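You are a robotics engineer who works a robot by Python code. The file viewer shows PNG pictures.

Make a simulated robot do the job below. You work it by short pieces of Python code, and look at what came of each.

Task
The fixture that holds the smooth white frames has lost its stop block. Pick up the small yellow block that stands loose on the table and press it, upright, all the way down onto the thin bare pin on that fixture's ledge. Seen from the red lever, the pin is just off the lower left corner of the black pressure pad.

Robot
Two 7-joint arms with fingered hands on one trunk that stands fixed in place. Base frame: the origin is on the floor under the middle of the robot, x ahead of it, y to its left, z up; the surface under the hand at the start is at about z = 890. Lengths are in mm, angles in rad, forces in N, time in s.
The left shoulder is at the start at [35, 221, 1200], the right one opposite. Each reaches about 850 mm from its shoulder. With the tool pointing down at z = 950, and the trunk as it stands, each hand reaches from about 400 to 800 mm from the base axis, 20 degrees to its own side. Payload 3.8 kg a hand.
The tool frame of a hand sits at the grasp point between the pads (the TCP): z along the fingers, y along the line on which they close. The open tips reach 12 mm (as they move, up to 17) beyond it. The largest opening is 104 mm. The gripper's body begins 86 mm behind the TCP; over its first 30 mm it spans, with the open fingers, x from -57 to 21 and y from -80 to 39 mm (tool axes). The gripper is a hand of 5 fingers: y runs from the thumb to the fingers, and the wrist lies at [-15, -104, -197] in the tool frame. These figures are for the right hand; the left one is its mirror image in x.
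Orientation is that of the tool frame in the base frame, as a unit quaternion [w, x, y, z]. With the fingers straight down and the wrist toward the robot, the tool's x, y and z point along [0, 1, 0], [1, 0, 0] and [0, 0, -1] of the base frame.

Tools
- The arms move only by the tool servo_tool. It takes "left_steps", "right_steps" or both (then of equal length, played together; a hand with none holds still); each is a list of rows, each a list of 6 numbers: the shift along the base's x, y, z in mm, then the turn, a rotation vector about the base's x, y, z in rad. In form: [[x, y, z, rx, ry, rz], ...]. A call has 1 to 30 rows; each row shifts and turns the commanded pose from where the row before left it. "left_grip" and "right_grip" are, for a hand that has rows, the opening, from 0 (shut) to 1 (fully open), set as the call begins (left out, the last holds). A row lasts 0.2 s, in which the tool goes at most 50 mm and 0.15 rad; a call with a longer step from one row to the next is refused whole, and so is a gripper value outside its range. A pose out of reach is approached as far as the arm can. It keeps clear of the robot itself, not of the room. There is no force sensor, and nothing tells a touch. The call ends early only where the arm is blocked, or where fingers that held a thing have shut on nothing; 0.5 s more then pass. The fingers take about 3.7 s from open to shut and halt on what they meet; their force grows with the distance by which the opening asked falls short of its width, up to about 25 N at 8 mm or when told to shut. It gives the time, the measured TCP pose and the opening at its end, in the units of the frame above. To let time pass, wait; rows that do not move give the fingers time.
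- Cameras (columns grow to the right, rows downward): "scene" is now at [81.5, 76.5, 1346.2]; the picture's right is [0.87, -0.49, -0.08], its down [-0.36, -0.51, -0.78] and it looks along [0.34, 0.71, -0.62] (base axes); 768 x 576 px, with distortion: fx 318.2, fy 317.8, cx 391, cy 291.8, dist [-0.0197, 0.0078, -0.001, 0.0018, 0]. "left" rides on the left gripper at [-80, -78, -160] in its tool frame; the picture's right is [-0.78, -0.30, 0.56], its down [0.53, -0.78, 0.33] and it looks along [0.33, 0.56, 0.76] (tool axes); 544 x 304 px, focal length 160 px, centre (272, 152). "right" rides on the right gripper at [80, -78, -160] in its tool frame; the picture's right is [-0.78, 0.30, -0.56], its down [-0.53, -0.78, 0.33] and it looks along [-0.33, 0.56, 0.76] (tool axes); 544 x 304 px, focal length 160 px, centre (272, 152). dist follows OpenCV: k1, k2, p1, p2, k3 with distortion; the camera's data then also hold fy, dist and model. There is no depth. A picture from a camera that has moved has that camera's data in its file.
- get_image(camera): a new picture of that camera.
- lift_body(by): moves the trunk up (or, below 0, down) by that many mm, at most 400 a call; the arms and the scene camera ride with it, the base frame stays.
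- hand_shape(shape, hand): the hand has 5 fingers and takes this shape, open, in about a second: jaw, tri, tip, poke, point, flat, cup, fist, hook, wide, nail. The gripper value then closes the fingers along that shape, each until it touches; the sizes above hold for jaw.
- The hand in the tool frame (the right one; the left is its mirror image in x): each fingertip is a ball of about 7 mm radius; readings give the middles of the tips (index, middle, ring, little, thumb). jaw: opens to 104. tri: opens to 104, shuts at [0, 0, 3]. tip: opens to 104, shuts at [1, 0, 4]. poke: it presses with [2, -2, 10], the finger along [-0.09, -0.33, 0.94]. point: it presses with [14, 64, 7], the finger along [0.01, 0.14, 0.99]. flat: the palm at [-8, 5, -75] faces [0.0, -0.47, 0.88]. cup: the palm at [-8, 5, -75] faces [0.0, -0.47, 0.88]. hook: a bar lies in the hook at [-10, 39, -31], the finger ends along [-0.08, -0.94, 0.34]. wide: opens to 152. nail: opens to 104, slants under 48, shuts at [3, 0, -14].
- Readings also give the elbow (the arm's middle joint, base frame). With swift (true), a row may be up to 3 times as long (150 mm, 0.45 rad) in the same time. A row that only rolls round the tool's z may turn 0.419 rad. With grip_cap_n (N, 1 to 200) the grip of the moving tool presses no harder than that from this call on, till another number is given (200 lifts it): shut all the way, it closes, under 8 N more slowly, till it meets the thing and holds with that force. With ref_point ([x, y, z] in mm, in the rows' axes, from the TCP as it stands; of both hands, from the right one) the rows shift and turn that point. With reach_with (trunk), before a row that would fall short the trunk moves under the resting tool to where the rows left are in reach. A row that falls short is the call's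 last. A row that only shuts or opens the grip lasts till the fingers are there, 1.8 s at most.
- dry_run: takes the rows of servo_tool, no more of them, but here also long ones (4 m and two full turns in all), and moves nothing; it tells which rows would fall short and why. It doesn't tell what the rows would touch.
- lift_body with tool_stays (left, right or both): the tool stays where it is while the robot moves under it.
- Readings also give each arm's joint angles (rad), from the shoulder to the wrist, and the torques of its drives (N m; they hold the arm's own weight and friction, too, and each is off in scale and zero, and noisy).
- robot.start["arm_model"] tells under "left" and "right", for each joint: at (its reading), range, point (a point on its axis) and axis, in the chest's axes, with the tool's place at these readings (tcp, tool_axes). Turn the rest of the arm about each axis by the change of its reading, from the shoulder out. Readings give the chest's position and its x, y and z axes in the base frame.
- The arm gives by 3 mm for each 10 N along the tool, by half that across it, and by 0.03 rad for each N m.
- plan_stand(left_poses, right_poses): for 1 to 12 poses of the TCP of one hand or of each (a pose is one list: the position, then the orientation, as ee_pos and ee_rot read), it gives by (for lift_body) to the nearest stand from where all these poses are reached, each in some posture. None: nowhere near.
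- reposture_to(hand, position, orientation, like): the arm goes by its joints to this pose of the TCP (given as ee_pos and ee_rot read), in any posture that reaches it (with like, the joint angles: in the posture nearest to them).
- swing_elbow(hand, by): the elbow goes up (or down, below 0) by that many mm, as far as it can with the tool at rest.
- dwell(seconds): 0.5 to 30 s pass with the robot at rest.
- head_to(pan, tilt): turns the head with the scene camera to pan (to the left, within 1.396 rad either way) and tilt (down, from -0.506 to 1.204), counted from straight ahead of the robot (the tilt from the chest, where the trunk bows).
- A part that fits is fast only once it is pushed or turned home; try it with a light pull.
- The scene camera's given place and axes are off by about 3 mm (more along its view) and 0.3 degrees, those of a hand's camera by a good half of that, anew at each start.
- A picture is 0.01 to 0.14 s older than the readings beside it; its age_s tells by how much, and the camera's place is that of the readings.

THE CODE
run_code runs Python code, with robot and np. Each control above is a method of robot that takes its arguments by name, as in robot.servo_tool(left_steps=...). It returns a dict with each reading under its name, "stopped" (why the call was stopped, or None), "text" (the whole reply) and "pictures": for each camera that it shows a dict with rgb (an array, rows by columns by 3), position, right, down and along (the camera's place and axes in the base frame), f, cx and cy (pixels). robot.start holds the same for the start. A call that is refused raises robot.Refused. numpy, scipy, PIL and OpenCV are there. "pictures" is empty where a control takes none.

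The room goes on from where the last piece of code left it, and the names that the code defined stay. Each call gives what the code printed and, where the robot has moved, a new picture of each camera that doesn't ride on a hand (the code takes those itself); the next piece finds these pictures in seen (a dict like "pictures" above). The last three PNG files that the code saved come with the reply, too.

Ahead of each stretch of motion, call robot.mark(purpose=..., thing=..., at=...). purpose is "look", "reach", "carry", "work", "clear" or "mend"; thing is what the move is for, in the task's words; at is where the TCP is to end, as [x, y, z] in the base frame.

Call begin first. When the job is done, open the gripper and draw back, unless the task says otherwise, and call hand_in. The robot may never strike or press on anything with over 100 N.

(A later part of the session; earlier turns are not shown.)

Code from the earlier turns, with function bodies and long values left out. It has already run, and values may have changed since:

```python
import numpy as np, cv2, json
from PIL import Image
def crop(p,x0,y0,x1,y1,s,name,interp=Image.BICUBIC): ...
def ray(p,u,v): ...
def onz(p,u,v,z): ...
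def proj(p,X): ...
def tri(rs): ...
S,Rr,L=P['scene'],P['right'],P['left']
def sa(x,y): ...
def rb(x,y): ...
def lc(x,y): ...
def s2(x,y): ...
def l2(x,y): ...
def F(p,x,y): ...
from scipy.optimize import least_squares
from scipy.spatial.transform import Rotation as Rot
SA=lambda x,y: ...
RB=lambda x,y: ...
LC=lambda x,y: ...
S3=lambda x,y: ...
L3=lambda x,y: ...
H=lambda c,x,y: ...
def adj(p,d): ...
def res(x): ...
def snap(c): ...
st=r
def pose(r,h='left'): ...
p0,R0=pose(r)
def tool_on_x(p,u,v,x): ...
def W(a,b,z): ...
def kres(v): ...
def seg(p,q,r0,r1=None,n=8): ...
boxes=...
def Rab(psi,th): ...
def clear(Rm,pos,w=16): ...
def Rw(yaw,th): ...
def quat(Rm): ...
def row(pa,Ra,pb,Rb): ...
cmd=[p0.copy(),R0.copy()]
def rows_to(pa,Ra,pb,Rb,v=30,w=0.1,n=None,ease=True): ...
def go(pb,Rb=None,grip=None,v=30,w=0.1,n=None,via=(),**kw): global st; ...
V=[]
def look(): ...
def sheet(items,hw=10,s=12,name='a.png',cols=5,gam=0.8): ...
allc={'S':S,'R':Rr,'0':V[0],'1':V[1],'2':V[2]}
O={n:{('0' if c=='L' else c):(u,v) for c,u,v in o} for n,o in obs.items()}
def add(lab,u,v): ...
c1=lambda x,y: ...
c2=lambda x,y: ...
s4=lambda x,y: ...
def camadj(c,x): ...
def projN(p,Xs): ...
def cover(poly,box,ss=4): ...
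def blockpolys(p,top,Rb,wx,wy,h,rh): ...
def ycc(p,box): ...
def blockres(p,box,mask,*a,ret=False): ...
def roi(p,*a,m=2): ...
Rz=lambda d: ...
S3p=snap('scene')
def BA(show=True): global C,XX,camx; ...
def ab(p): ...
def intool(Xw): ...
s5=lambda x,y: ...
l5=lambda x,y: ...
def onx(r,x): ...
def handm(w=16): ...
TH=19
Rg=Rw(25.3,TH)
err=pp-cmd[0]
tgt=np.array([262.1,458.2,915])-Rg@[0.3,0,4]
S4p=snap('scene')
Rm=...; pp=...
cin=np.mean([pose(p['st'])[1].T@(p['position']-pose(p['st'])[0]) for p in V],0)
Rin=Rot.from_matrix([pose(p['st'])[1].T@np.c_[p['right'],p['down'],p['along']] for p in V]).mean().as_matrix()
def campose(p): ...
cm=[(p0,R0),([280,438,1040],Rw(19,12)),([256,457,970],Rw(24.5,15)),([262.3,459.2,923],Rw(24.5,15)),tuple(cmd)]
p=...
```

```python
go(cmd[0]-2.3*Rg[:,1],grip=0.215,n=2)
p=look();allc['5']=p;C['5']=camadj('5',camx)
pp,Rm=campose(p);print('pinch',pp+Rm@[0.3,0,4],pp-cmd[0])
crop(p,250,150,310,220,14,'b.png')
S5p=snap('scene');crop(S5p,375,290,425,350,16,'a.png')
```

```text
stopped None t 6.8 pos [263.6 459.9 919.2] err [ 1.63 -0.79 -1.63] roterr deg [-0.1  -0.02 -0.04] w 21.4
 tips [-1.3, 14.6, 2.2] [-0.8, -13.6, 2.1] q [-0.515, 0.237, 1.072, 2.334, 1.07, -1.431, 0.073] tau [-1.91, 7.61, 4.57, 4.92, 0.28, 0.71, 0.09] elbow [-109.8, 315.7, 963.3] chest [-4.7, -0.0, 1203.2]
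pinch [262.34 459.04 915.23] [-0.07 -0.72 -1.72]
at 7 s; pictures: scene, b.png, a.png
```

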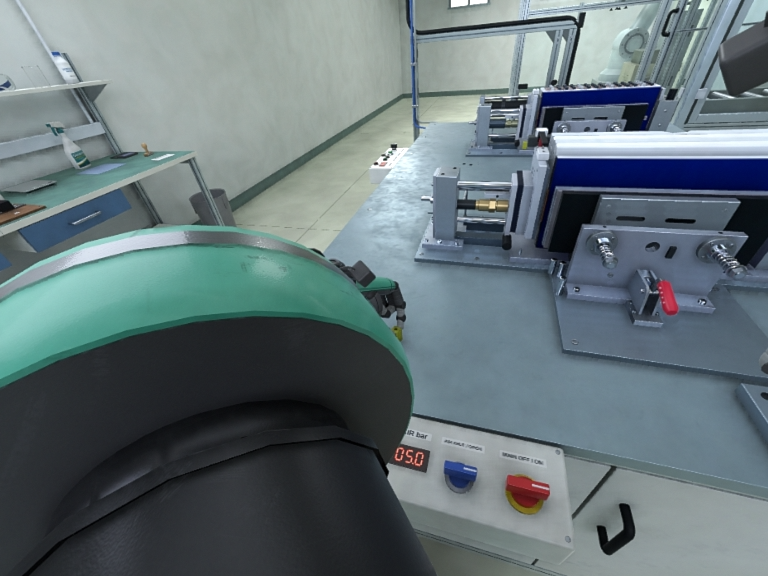

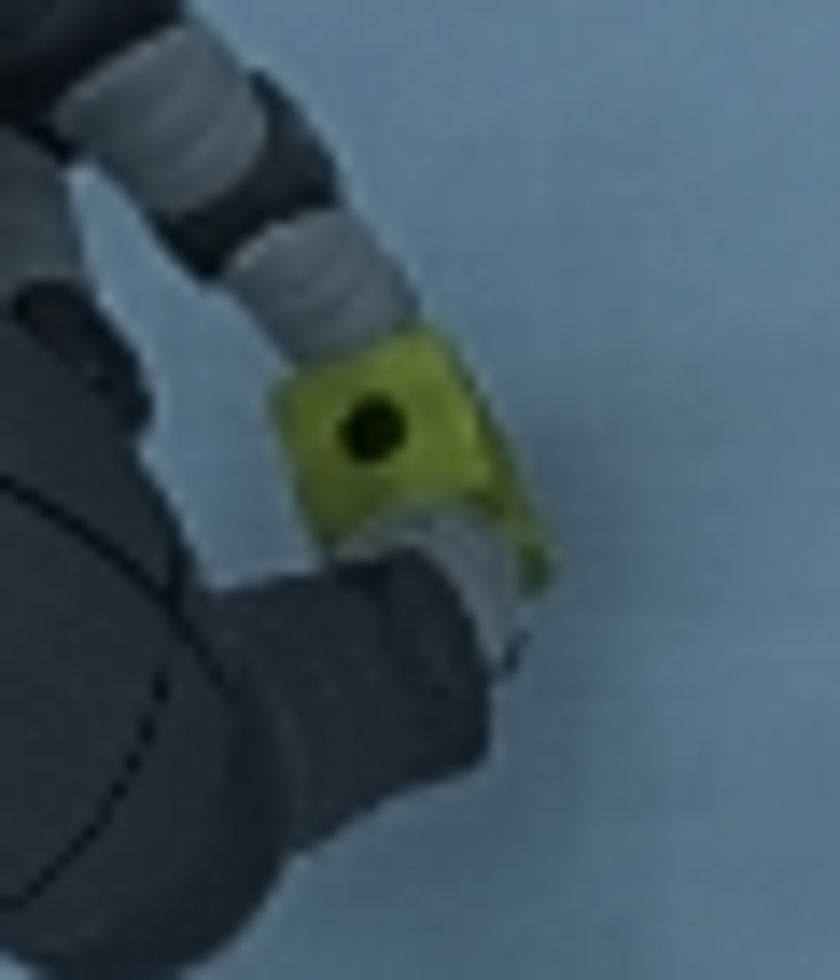

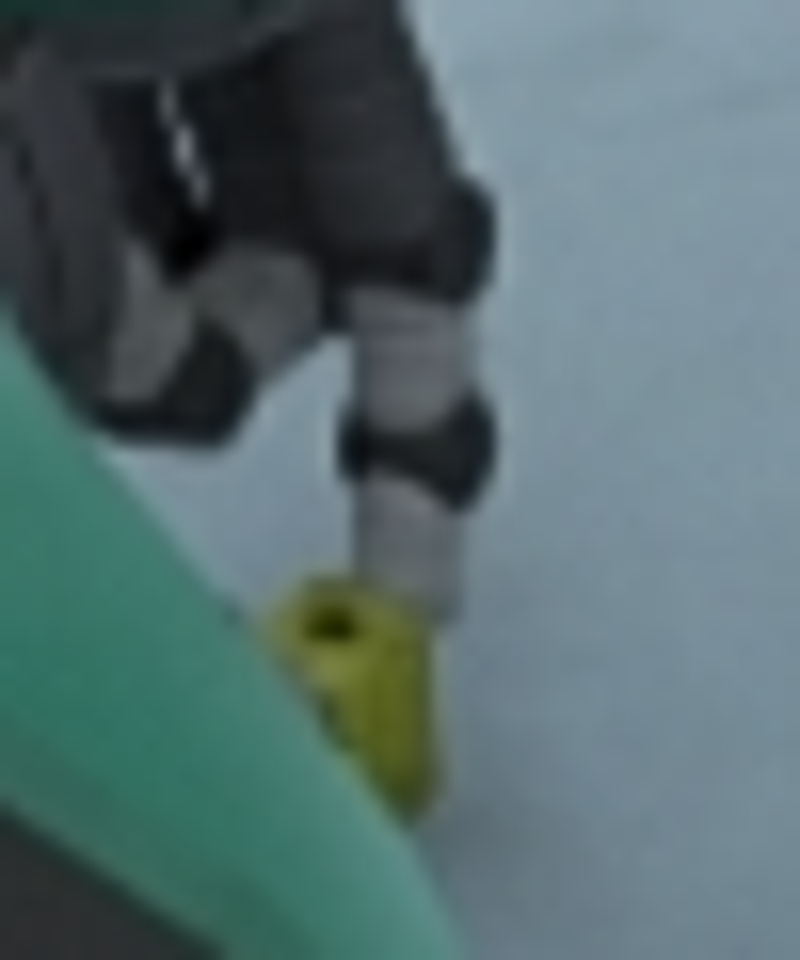

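```python
go(cmd[0]+[0,0,-1.0],grip=0.0,n=2)
p=look();allc['6']=p;C['6']=camadj('6',camx)
pp,Rm=campose(p);print('pinch',pp+Rm@[0.3,0,4],pp-cmd[0]);print(st['left_fingertips'])
crop(p,250,150,310,220,14,'b.png')
S6p=snap('scene');crop(S6p,375,290,425,350,16,'a.png')
```

```text
stopped None t 7.7 pos [262.2 459.4 921.6] err [ 0.23 -1.29  1.77] roterr deg [-0.06 -0.17 -0.02] w 16.8
 tips [-1.2, 11.8, 3.0] [-0.3, -13.1, 1.3] q [-0.517, 0.236, 1.072, 2.337, 1.07, -1.431, 0.073] tau [-2.13, 7.42, 4.11, 4.57, 0.28, 0.69, 0.11] elbow [-108.9, 313.7, 964.0] chest [-4.8, -0.2, 1203.2]
pinch [261.67 457.9  915.36] [-0.73 -1.86 -0.6 ]
[[-1.2, 11.8, 3.0], [7.9, -2.6, -57.3], [24.2, -6.1, -64.7], [37.1, -5.2, -69.5], [-0.3, -13.1, 1.3]]
at 8 s; pictures: scene, b.png, a.png
```

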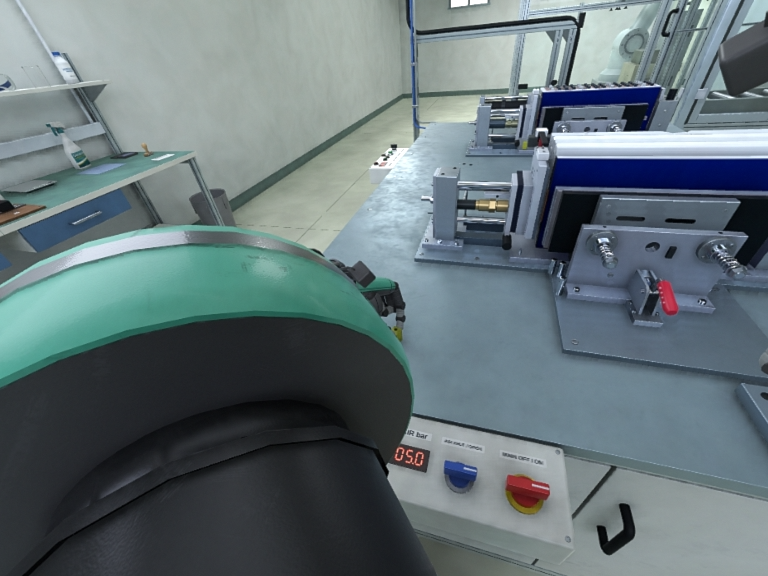

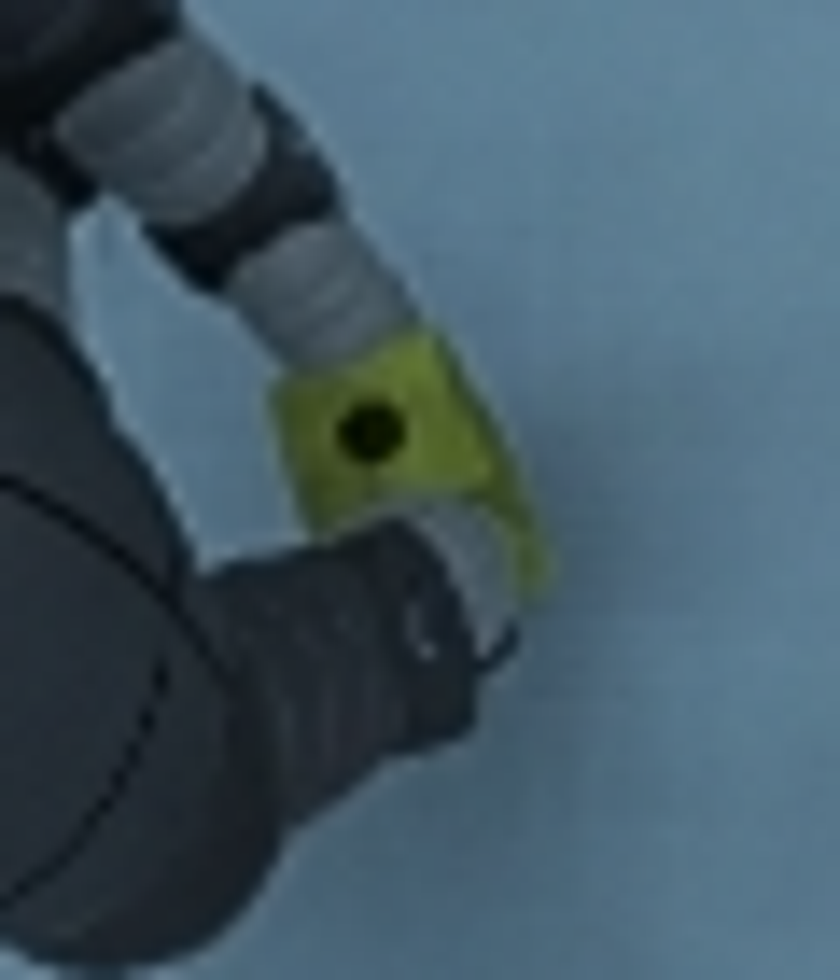

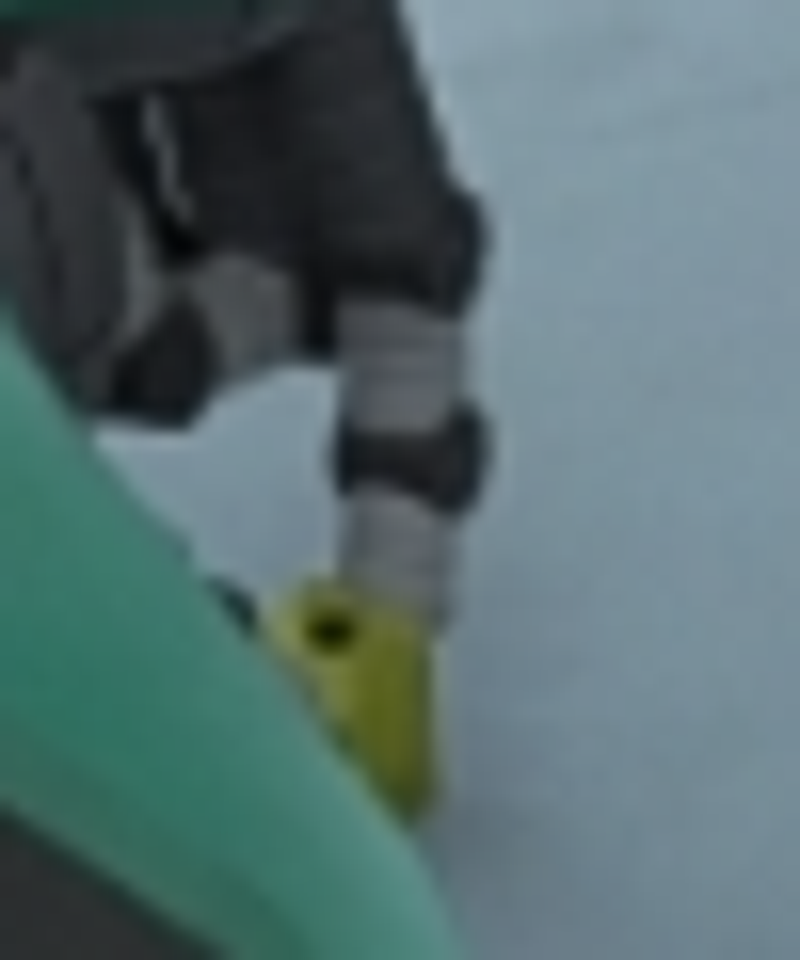

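```python
robot.mark(purpose="carry",thing="small yellow block",at=[635,514,968])
c0=cmd[0].copy()
go([380,430,1000],Rw(45,TH),via=[(c0+[0,0,8],Rg),(c0+[3,0,28],Rg),(c0+[18,-4,50],Rw(28,TH))])
p=look();allc['7']=p;C['7']=camadj('7',camx)
crop(p,250,150,310,220,14,'b.png')
S7p=snap('scene');u,v=proj(C['S'],campose(p)[0]).astype(int);print(u,v);crop(S7p,u-30,v-30,u+30,v+30,16,'a.png')
R7p=snap('right');print(proj(R7p,campose(p)[0]))
```

```text
stopped None t 9.6 pos [380.2 430.9 998.5] err [ 0.2  0.9 -1.5] roterr deg [-0.13  0.01  0.17] w 13.9
 tips [-1.7, 4.3, -0.1] [0.6, -5.8, -1.0] q [-0.218, 0.637, 0.709, 2.374, 0.67, -1.613, 0.869] tau [2.33, 8.95, 5.48, 4.26, -0.34, 0.84, 0.08] elbow [-9.8, 408.7, 978.6] chest [-4.3, -0.1, 1203.2]
458 282
[-83.8   88.59]
at 10 s; pictures: scene, b.png, a.png
```

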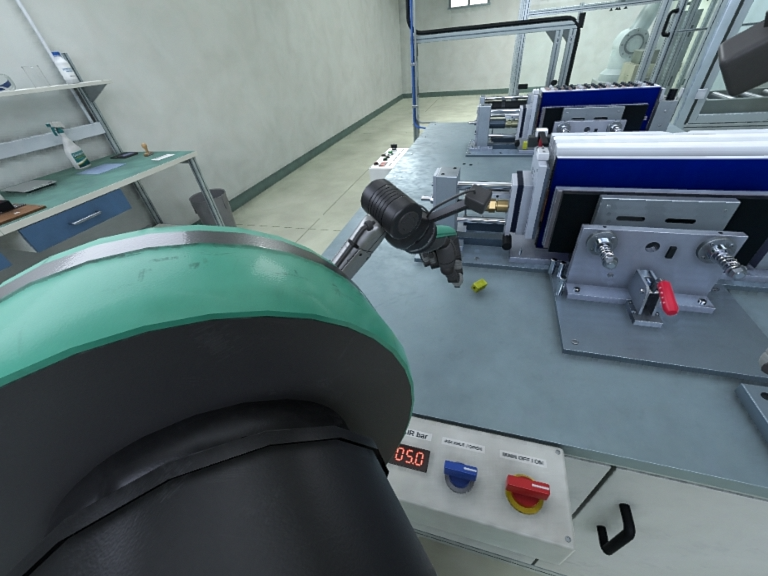

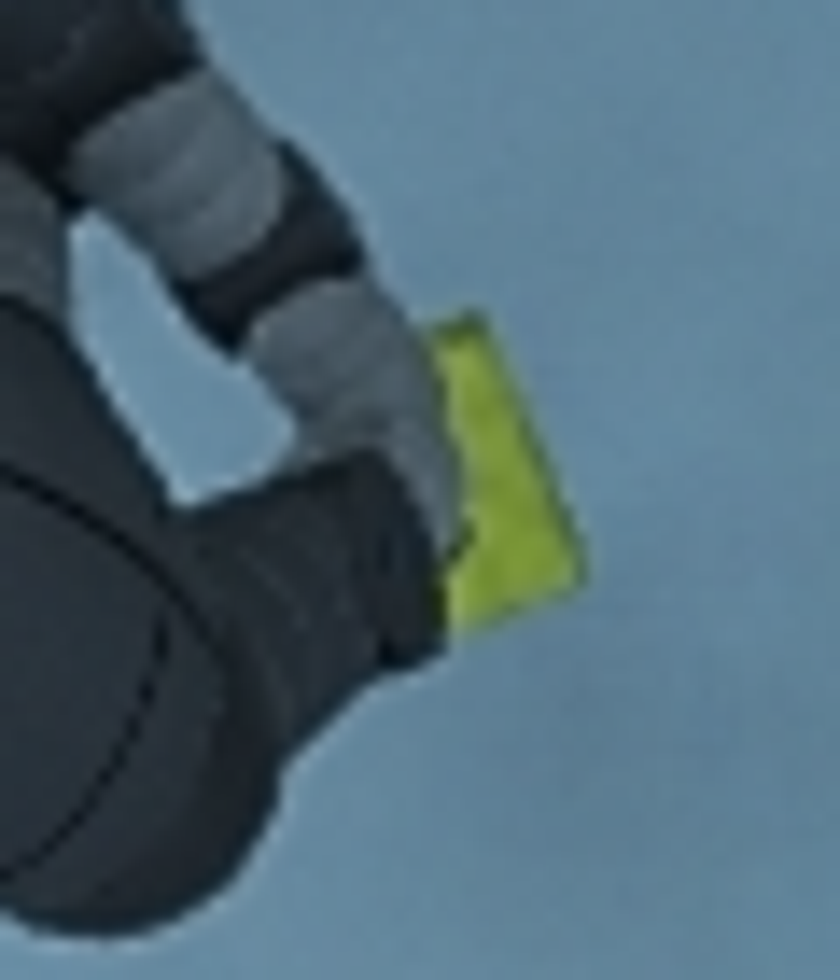

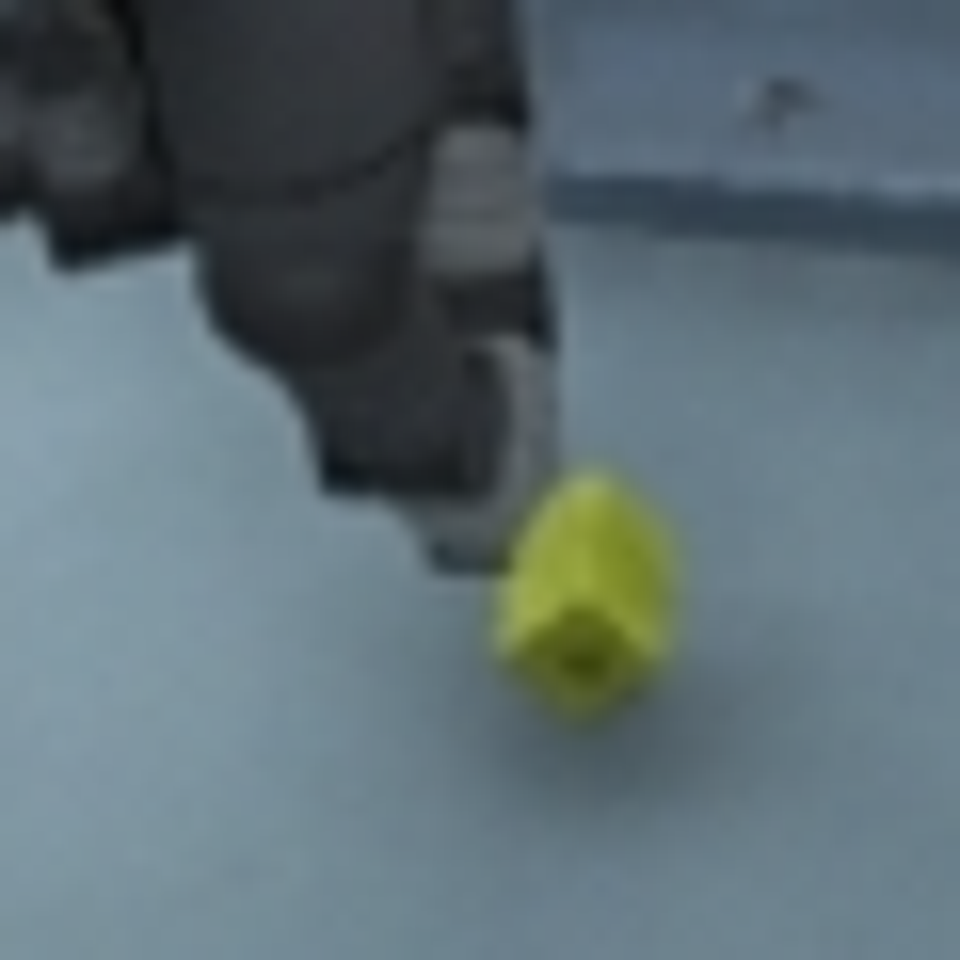

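```python
p=look();allc['8']=p;C['8']=camadj('8',camx)
S8p=snap('scene');crop(S8p,450,255,510,315,16,'a.png');crop(p,0,0,544,304,2.5,'b.png')
Xb=onz(C['S'],479,285,898);print(Xb,ab(Xb));u,v=proj(C['8'],Xb).astype(int);print(u,v);crop(p,u-25,v-25,u+25,v+25,16,'c.png')
```

```text
[496.2  496.13 898.  ] [ -87.6  -109.39  898.  ]
284 139
at 10 s; pictures: a.png, b.png, c.png
```

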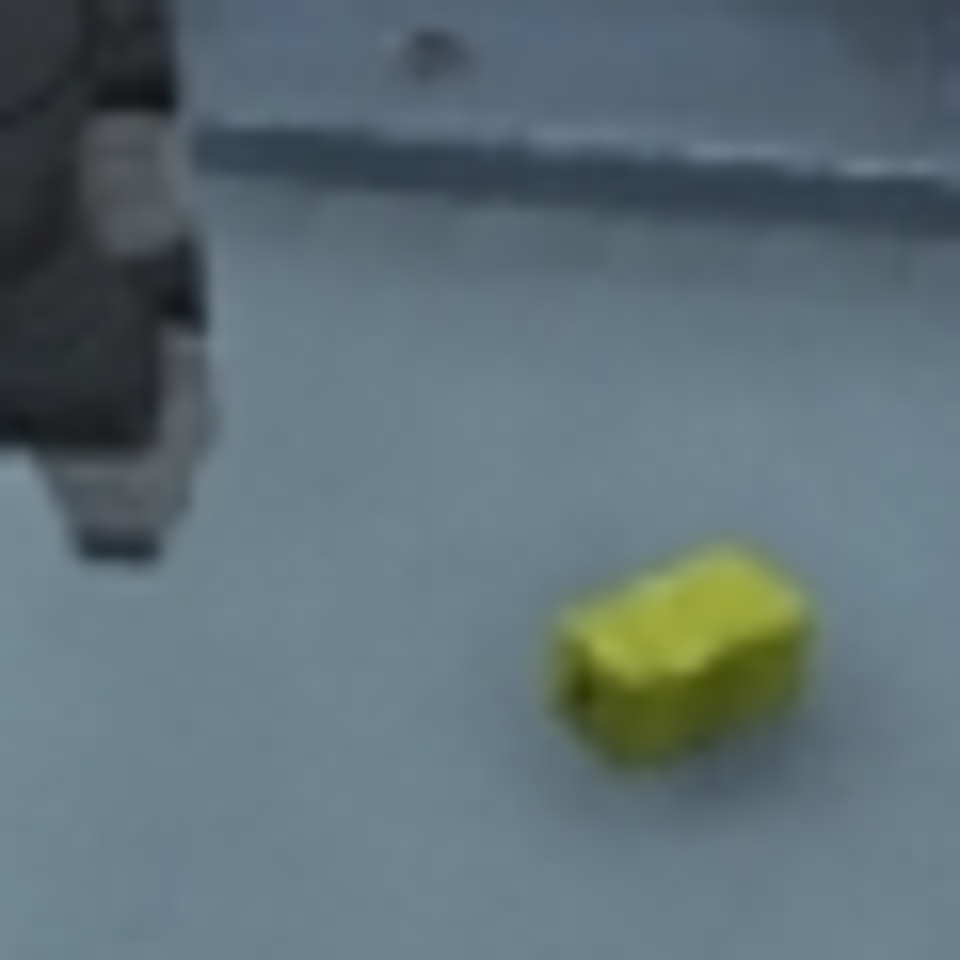

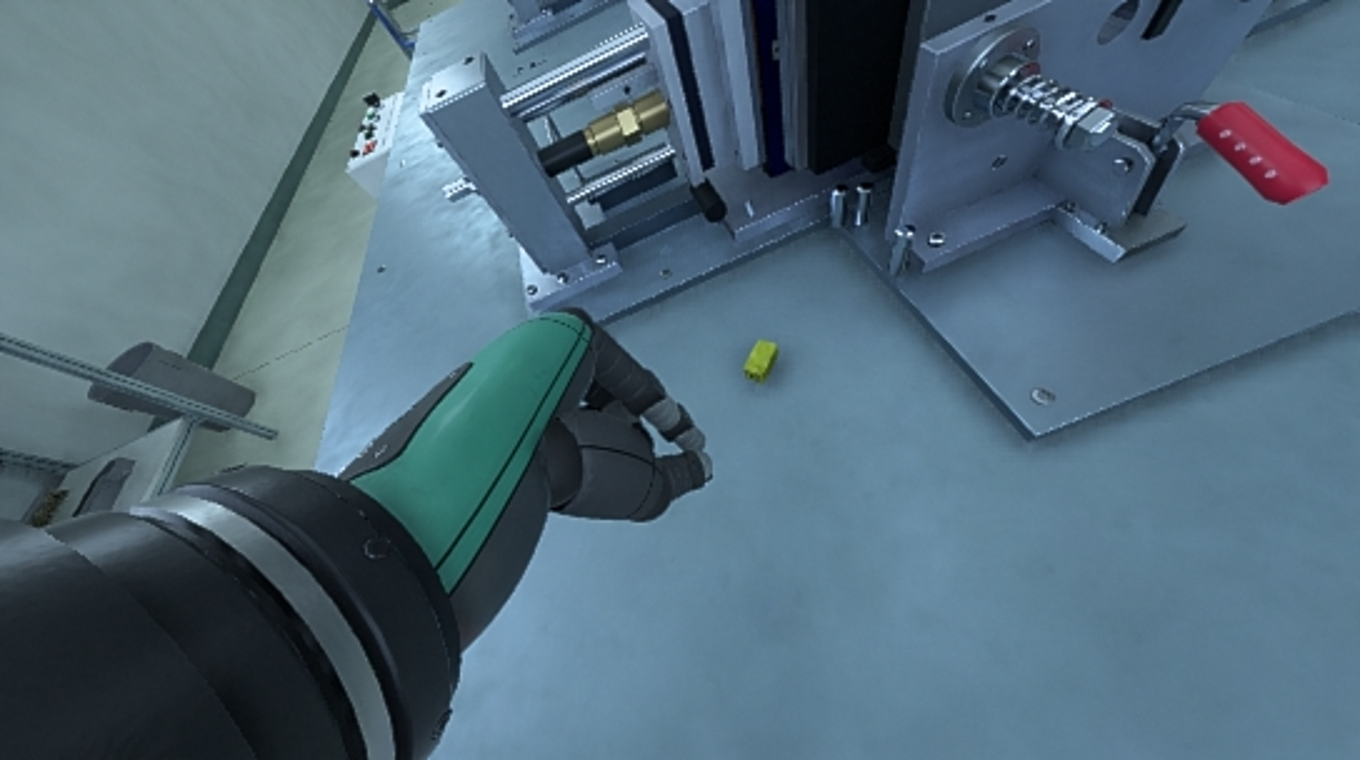

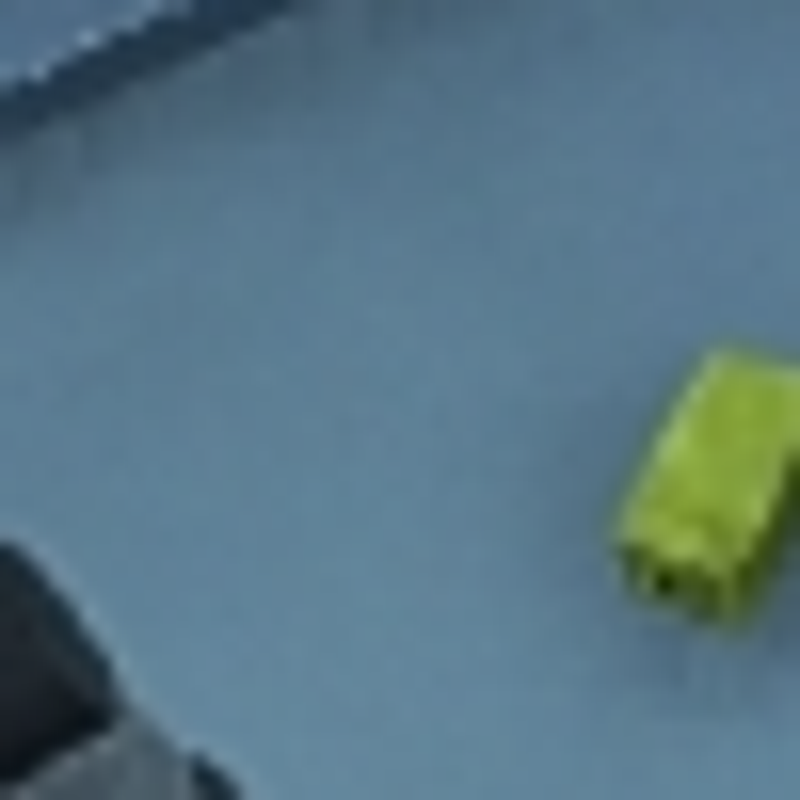

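```python
allc['S8']=S8p
_camadj=camadj
def camadj(c,x):
    p=allc[c]
    if c[0]=='S': return adj(p,x[:6])
    if c[0]=='R': return adj(p,x[6:12])
    M=np.c_[p['right'],p['down'],p['along']]
    return adj(p,np.r_[M@x[12:15],M@x[15:18]])
R8p=snap('right');allc['R8']=R8p
for k in('S8','R8'):C[k]=camadj(k,camx)
print(S8p['position'],S8p['along'])
print([onz(C['S8'],450+x/16,255+y/16,906)[:2] for x,y in[(553,625),(725,540),(820,605),(640,695)]])
def Rlie(yaw): # block z (the end with the hole drawn) points to the near end
    return Rz(yaw)@Rot.from_euler('y',-90,degrees=True).as_matrix()
ar=lambda v:(v[:3]+Rlie(v[3])[:,2]*v[6]/2,Rlie(v[3]),*v[4:])
vs=[C['8'],C['S8']]
v=np.r_[tri([ray(C['S8'],450+685/16,255+655/16),ray(C['8'],304,144)])[0],10,16,16,30,2.8]
for it in range(3):
    rs=[roi(p,*ar(v)) for p in vs]
    s=least_squares(lambda v:np.concatenate([blockres(p,*b,*ar(v)) for p,b in zip(vs,rs)]),v);v=s.x
print(v,ab(v[:3]),proj(C['R8'],v[:3]));vl=v.copy()
ims=[np.hstack([p['rgb'][b[0][1]:b[0][3],b[0][0]:b[0][2]],blockres(p,*b,*ar(v),ret=True)]) for p,b in zip(vs,rs)]
for im,n in zip(ims,'ab'):Image.fromarray(im).resize((im.shape[1]*18,im.shape[0]*18),Image.BICUBIC).save(n+'.png')
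crop(R8p,0,0,140,100,7,'c.png')
```

```text
[  81.4   76.5 1346.4] [ 0.34  0.71 -0.62]
[array([477.85, 458.27]), array([508.51, 459.05]), array([508.88, 441.84]), array([477.21, 441.17])]
[495.39 451.11 896.45  -1.9   15.7   16.67  29.79   4.33] [ -56.9  -142.33  896.45] [52.4  80.06]
at 10 s; pictures: a.png, b.png, c.png
```

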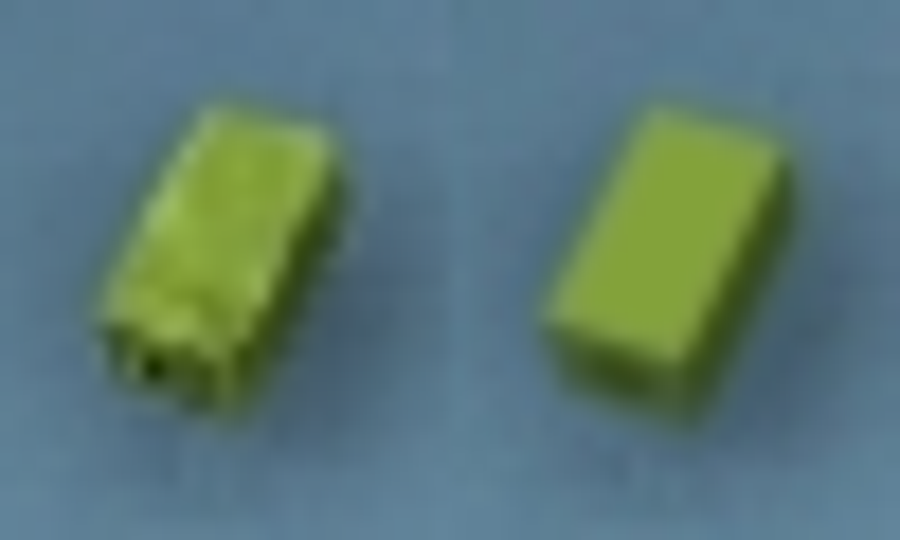

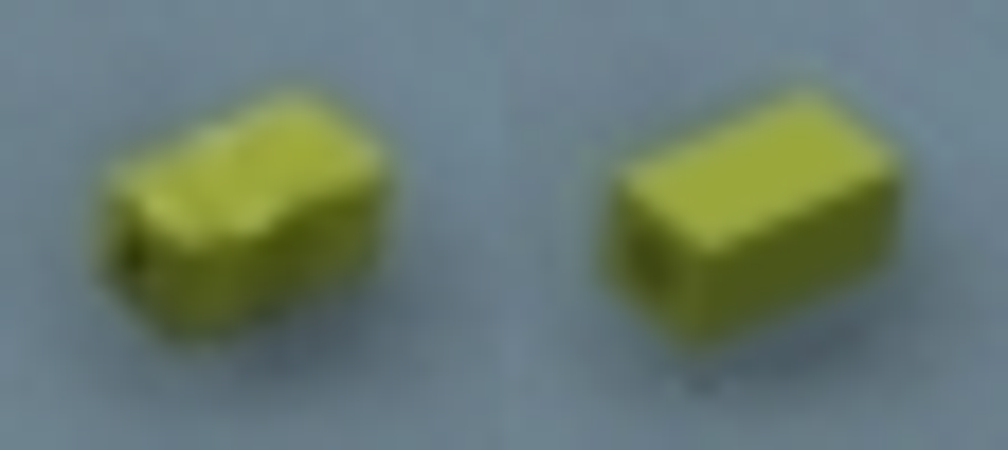

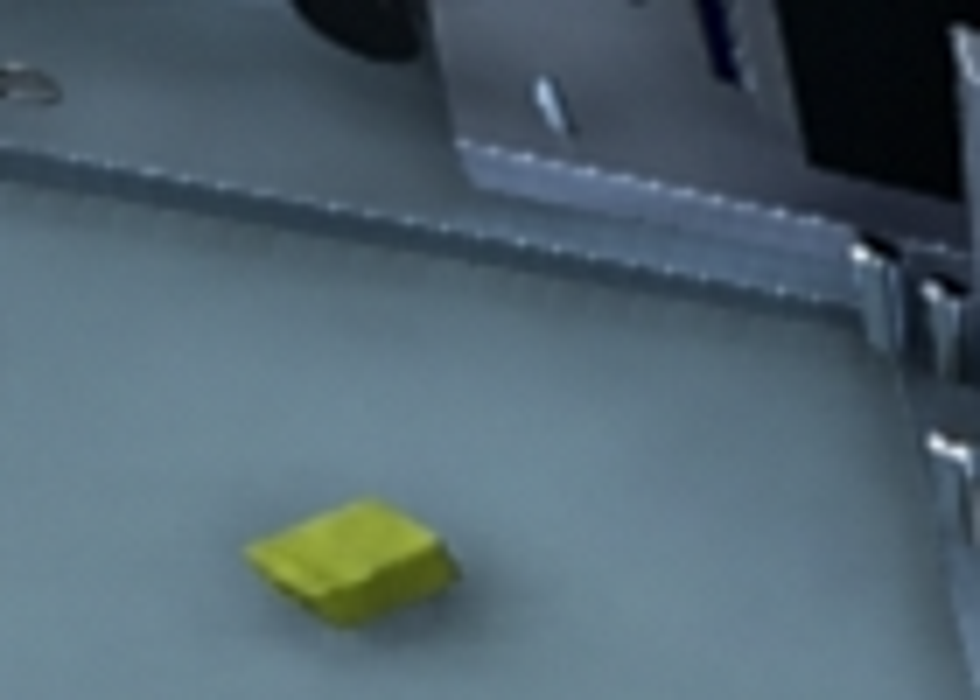

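```python
def enh(p,c,hw,s,lo=20,hi=170,interp=Image.LANCZOS):
    x0,y0=int(c[0])-hw,int(c[1])-hw
    g=ycc(p,(x0,y0,x0+2*hw,y0+2*hw))[...,0];g=np.clip((g-lo)/(hi-lo),0,1)*255
    return np.array(Image.fromarray(g.astype(np.uint8)).resize((2*hw*s,2*hw*s),interp))
t=np.hstack([enh(V[2],(287,189),15,16,40,150),enh(V[3],(278,183),15,16,40,140),enh(V[4],(280,185),15,16,30,130)])
b=np.hstack([enh(allc['8'],(304,144),15,16,60,170),enh(S8p,(493,296),15,16,60,180),enh(R8p,(50,80),15,16,40,140)])
Image.fromarray(np.vstack([t,b])).save('a.png')
t=np.hstack([enh(S,(397,333),15,16,50,180),enh(S3p,(397,333),15,16,40,160),enh(S,(525,145),15,16,60,190)])
b=np.hstack([enh(allc['7'],(285,184),15,16,60,170),enh(S7p,(464,289),15,16,60,180),enh(V[0],(313,247),15,16,40,170)])
Image.fromarray(np.vstack([t,b])).save('b.png')
```

```text
at 10 s; pictures: a.png, b.png
```

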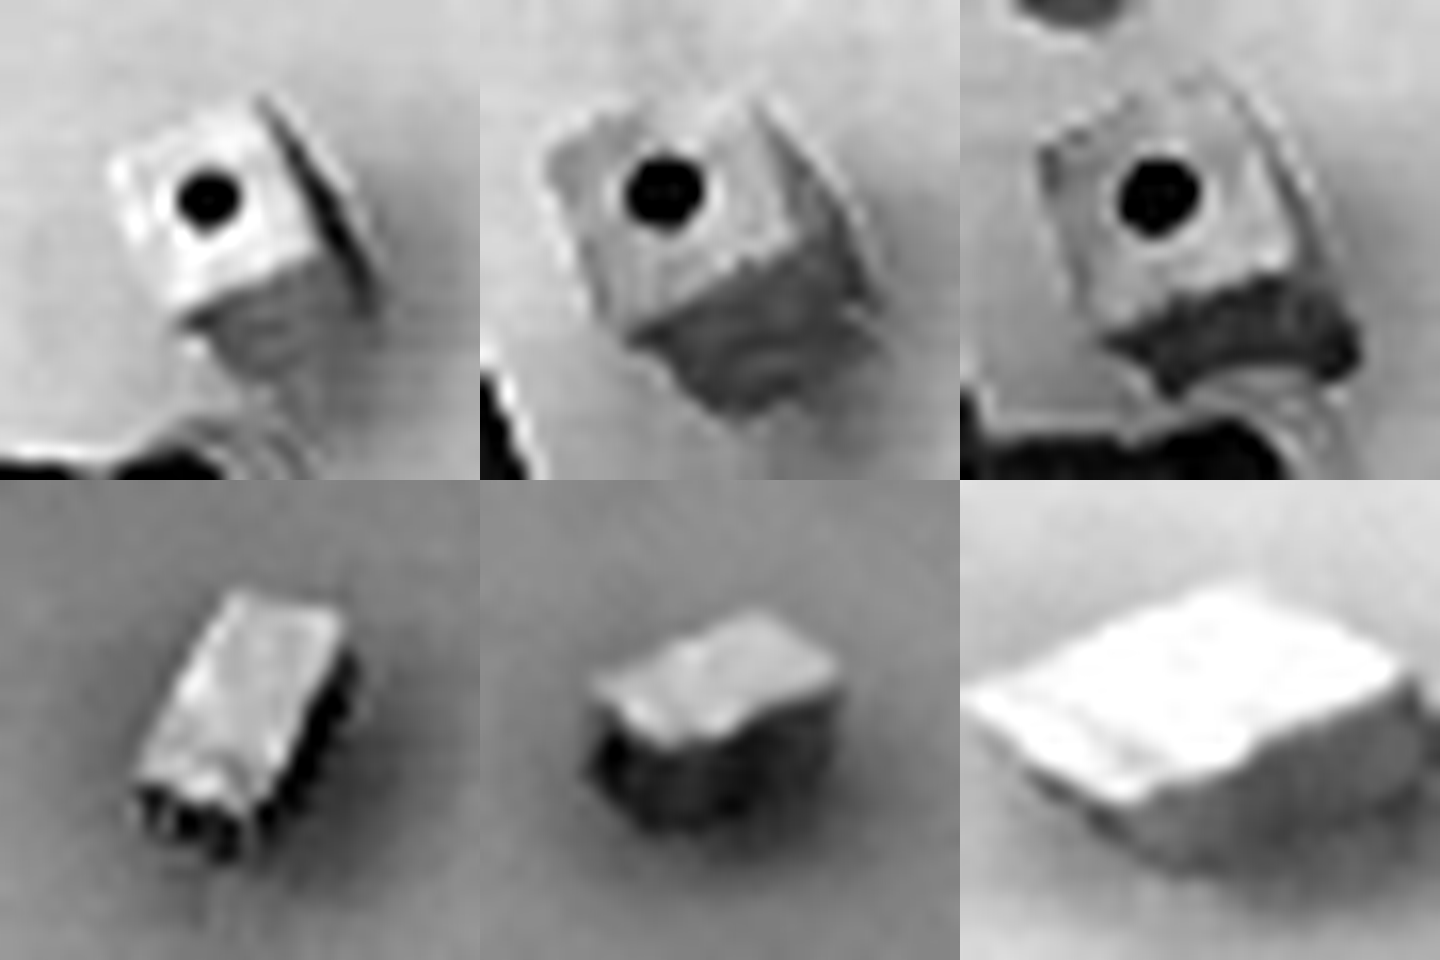

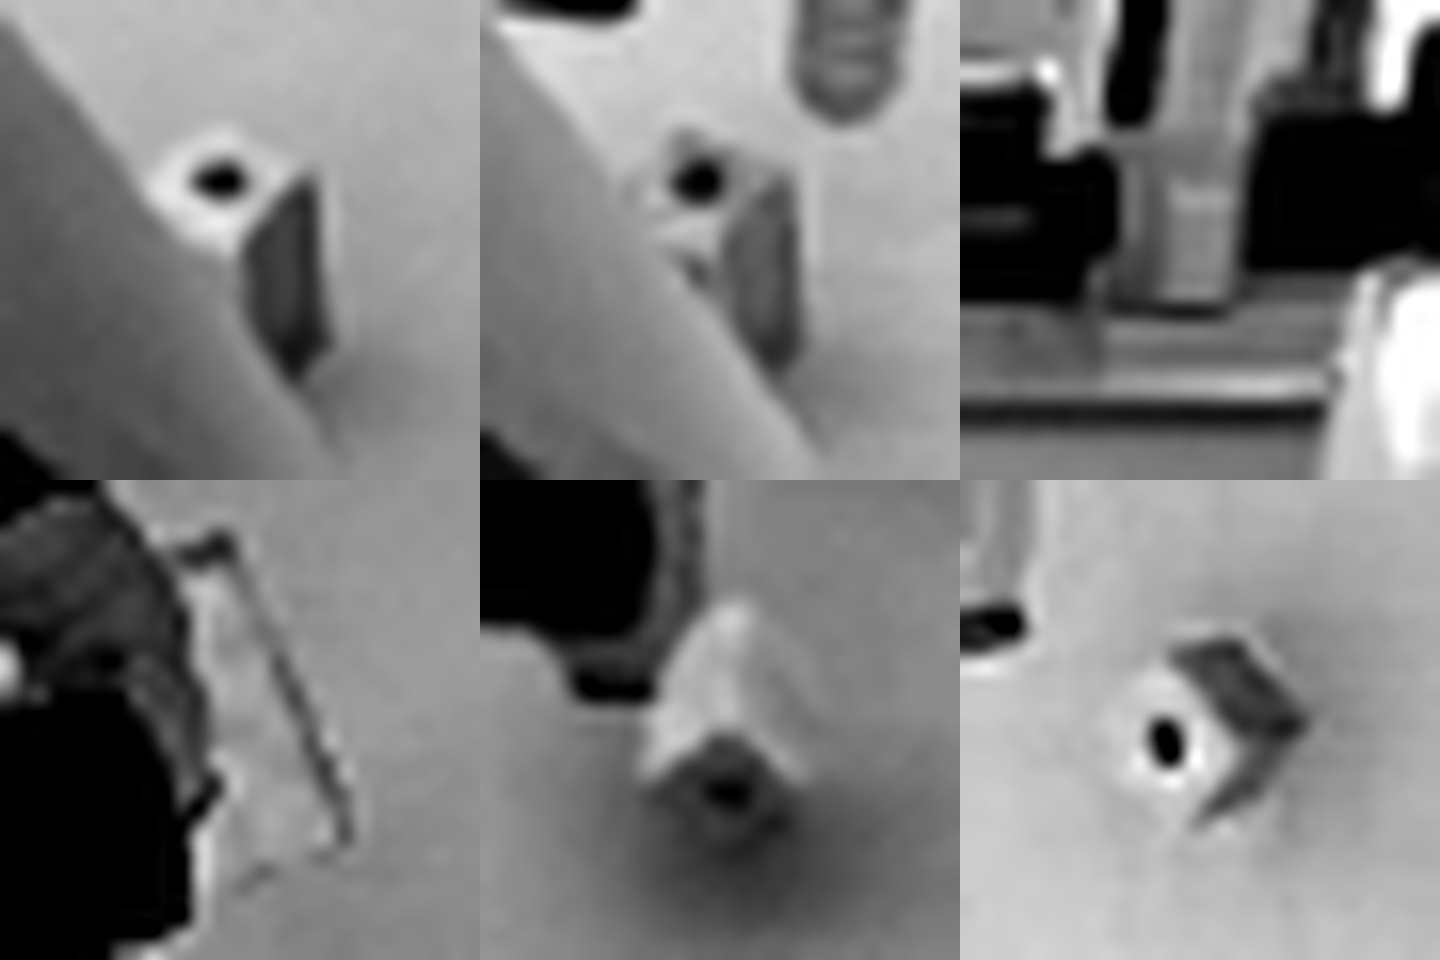

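```python
im=(255*(allc['8']['rgb']/255.)**0.7).astype(np.uint8)
crop(im,265,45,345,110,14,'a.png')
it=[(n+':8',allc['8'],proj(C['8'],XX[n])) for n in['ps','screw','bscr','pc','platec']]+[(n+':3',allc['3'],proj(C['3'],XX[n])) for n in['ps','screw','bscr','pinb','ledge']]
bk=sheet(it,hw=10,s=11,name='b.png')
pp,Rm=campose(allc['6'])
for n,a_,x in[('dip',(410,460),-1),('pip',(410,250),-3),('mdip',(165,385),10),('mpip',(310,300),10)]: print(n,onx(s5(*a_),x))
crop(S8p,400,200,480,300,10,'c.png')
```

```text
dip [ -1.    21.9  -10.26]
pip [ -3.    32.62 -33.31]
mdip [ 10.     1.12 -35.11]
mpip [ 10.    26.63 -29.1 ]
at 10 s; pictures: a.png, b.png, c.png
```

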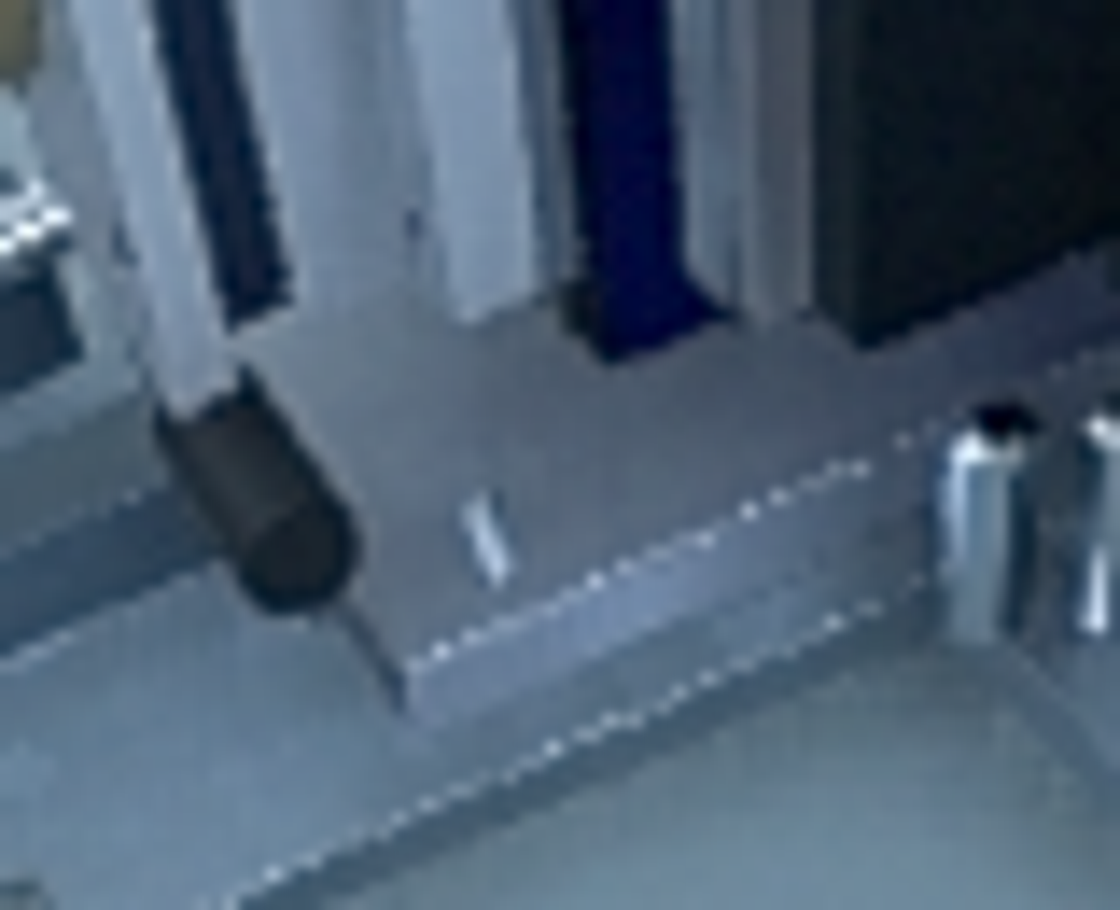

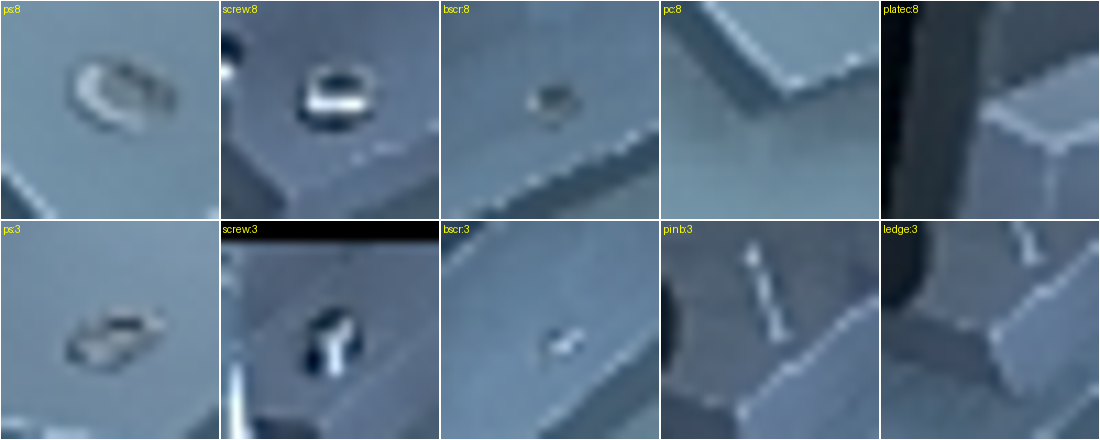

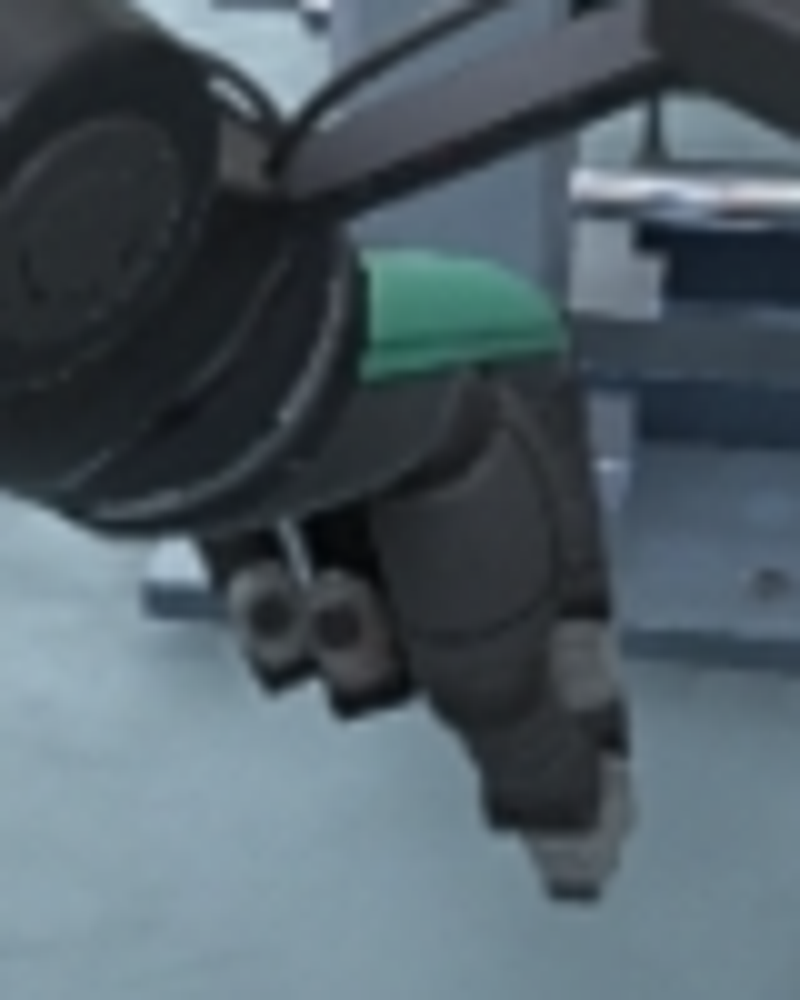

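```python
for xy in [(123,96),(335,97),(552,103),(786,98),(115,340),(333,343),(563,342),(783,340),(990,342)]: add(*bk(*xy))
c8=lambda x,y:(265+x/14,45+y/14)
for n,xy in dict(pinb=(505,578),pint=(478,498),ledge=(402,665),knob=(297,562),pushb=(458,327),pushbR=(535,297),darkb=(228,333),p3b=(180,422),padb=(860,350),blueb=(615,365)).items(): add(n+':8',*c8(*xy))
BA(['hole','pinb','pint'])
pin=(XX['pinb']+XX['pint'])/2
for n in ['knob','pushb','pushbR','pusht','darkb','midb','p3b','padb','padt','padt2','ledge','platec','bscr','pc']: print(n,ab(XX[n]))
def handm(w=16):
    e=(w-16)/2
    s=[]
    s+=seg((0,14+e,4),(-1,20+e*.85,-9),7,7)+seg((-1,20+e*.85,-9),(-3,29+e*.5,-31),9,10)+seg((-3,29+e*.5,-31),(-6,30,-76),10,12)
    s+=seg((0,-14-e,4),(-2,-23-e*.8,-14),7.5,10)+seg((-2,-23-e*.8,-14),(-5,-40-e*.3,-50),10,12)+seg((-5,-40-e*.3,-50),(-8,-25,-94),14,16)
    for x,dz,dy in((10,0,0),(27,-6,-3),(42,-15,-8)):
        s+=seg((x,31+dy,-76+dz/2),(x,30+dy,-30+dz),11,10)+seg((x,30+dy,-30+dz),(x,3+dy,-32+dz),10,9)+seg((x,3+dy,-32+dz),(x,-4+dy,-50+dz),9,8)
    for x in(-5,15,38): s+=seg((x,22,-82),(x*.6+6,-45,-125),17,24)
    s+=seg((15,-60,-138),(15,-104,-197),42,42)
    s+=seg((-83,-83,-167),(-85,-87,-172),30)
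    return np.array(s)
k=ab(XX['knob']);boxes['knob']=([k[0]-10,k[1],k[2]-10],[k[0]+10,50,k[2]+10])
boxes['ledge']=([-22,-11,900],[500,160,916])
for ths,ps in(((15,20,30,40,45,50),range(10,71,10)),((-30,-35,-40,-45,-50,-55),range(-110,-49,10))):
  print(ths)
  for psi in ps:
    rw=[]
    for th in ths:
        c=clear(Rab(psi,th),np.array([0,0,937]),17);n=min(c,key=c.get);rw.append(f'{c[n]:6.1f} {n:7s}')
    print(f'{psi:5d}',*rw)
for th in(-60,-55,-50,-45,40,45,50,55,60):
    h=handm(30);z=(h[:,:3]-[0,0,4])@Rab(0,th).T[:,2]-h[:,3];print(th,'lowest other part above pinch',z[16:24].min().round(1),z[48:].min().round(1),z.min().round(1))
```

```text
70.57843984880903 246
[[-0.84  1.94 -1.7  -0.    0.09  0.45]
 [ 0.74 -1.18 -1.29  0.02 -0.19  0.02]
 [-1.98  0.18 -0.48 -0.02  0.02 -0.13]]
[0.76 0.5  0.86 0.07 0.09 0.08]
[array([0.8 , 0.04]), array([-0.11,  0.33]), array([0.33, 0.2 ]), array([ 0.23, -0.34])]
pinb [638.32 516.54 915.08] [  0.46   4.02 915.08] sd [1.62 1.23 1.49] {'S': 0.5, 'R': 0.2, '1': 0.4, '2': 0.2, '3': 0.8, '8': 0.6}
pint [641.83 518.98 930.48] [  1.29   8.22 930.48] sd [1.93 1.45 1.72] {'S': 0.4, 'R': 0.3, '1': 0.3, '2': 0.7, '8': 0.5}
hole [262.86 459.94 919.5 ] [-230.31 -297.51  919.5 ] sd [0.51 0.83 1.17] {'S': 0.1, '0': 0.0, '2': 0.5, '3': 0.4, '4': 0.2}
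knob [-33.96  -4.27 937.39]
pushb [  5.03  16.39 950.91]
pushbR [ 20.15  16.6  949.95]
pusht [   4.98   13.87 1118.17]
darkb [-28.93  27.83 959.48]
midb [-14.42  35.28 950.11]
p3b [-40.17  33.23 945.53]
padb [ 55.87 -22.89 943.08]
padt [  54.35  -21.58 1075.22]
padt2 [  45.17   13.23 1078.  ]
ledge [-21.91  -9.47 911.49]
platec [  87.53  -85.51 1043.92]
bscr [-98.2   -8.38 900.01]
pc [  63.83 -278.51  898.76]
(15, 20, 30, 40, 45, 50)
   10   -8.0 mid       -6.8 mid       -5.2 mid       -4.3 mid       -3.9 mid       -5.8 knob   
   20   -4.4 mid       -3.4 mid       -1.4 mid       -0.3 knob      -2.5 knob      -4.8 knob   
   30   -1.3 mid        0.2 mid        3.0 knob       0.2 knob      -2.2 knob      -4.7 knob   
   40    2.6 mid        2.8 knob       1.0 knob      -1.0 knob      -2.2 knob      -4.5 knob   
   50    1.9 knob       1.1 knob      -0.4 knob      -2.1 knob      -3.2 knob      -4.3 knob   
   60    0.5 knob      -0.1 knob      -1.4 knob      -2.9 knob      -3.7 knob      -4.7 knob   
   70   -2.4 frames    -0.8 knob      -1.9 knob      -3.1 knob      -3.8 knob      -4.5 knob   
(-30, -35, -40, -45, -50, -55)
 -110   -3.9 knob      -4.8 knob      -5.8 knob      -6.8 knob      -7.6 knob      -8.2 knob   
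 -100   -3.6 knob      -4.1 knob      -4.5 knob      -4.8 knob      -4.9 knob      -4.9 knob   
  -90   -4.9 push      -2.3 knob      -2.2 knob      -2.1 knob      -2.1 knob      -2.1 knob   
  -80   -8.5 push      -3.0 push       0.2 knob       0.3 knob       0.4 knob       0.5 knob   
  -70  -10.0 push      -6.4 push      -1.2 push       1.8 pad        2.1 pad        2.4 pad    
  -60  -10.1 push      -9.5 push      -5.7 pad       -5.8 pad       -5.5 pad       -4.9 pad    
  -50  -10.4 push     -12.0 pad      -11.7 pad      -11.6 pad      -11.1 pad      -11.1 pad    
-60 lowest other part above pinch 4.9 -16.4 -16.4
-55 lowest other part above pinch 7.6 0.1 -7.5
-50 lowest other part above pinch 10.2 16.3 -7.5
-45 lowest other part above pinch 12.6 21.1 -7.5
40 lowest other part above pinch 18.7 0.5 -7.5
45 lowest other part above pinch 16.9 -5.1 -7.5
50 lowest other part above pinch 14.8 -10.7 -10.7
55 lowest other part above pinch 12.5 -16.3 -16.3
60 lowest other part above pinch 10.1 -21.9 -21.9
at 10 s; pictures: none, as the robot has not moved
```

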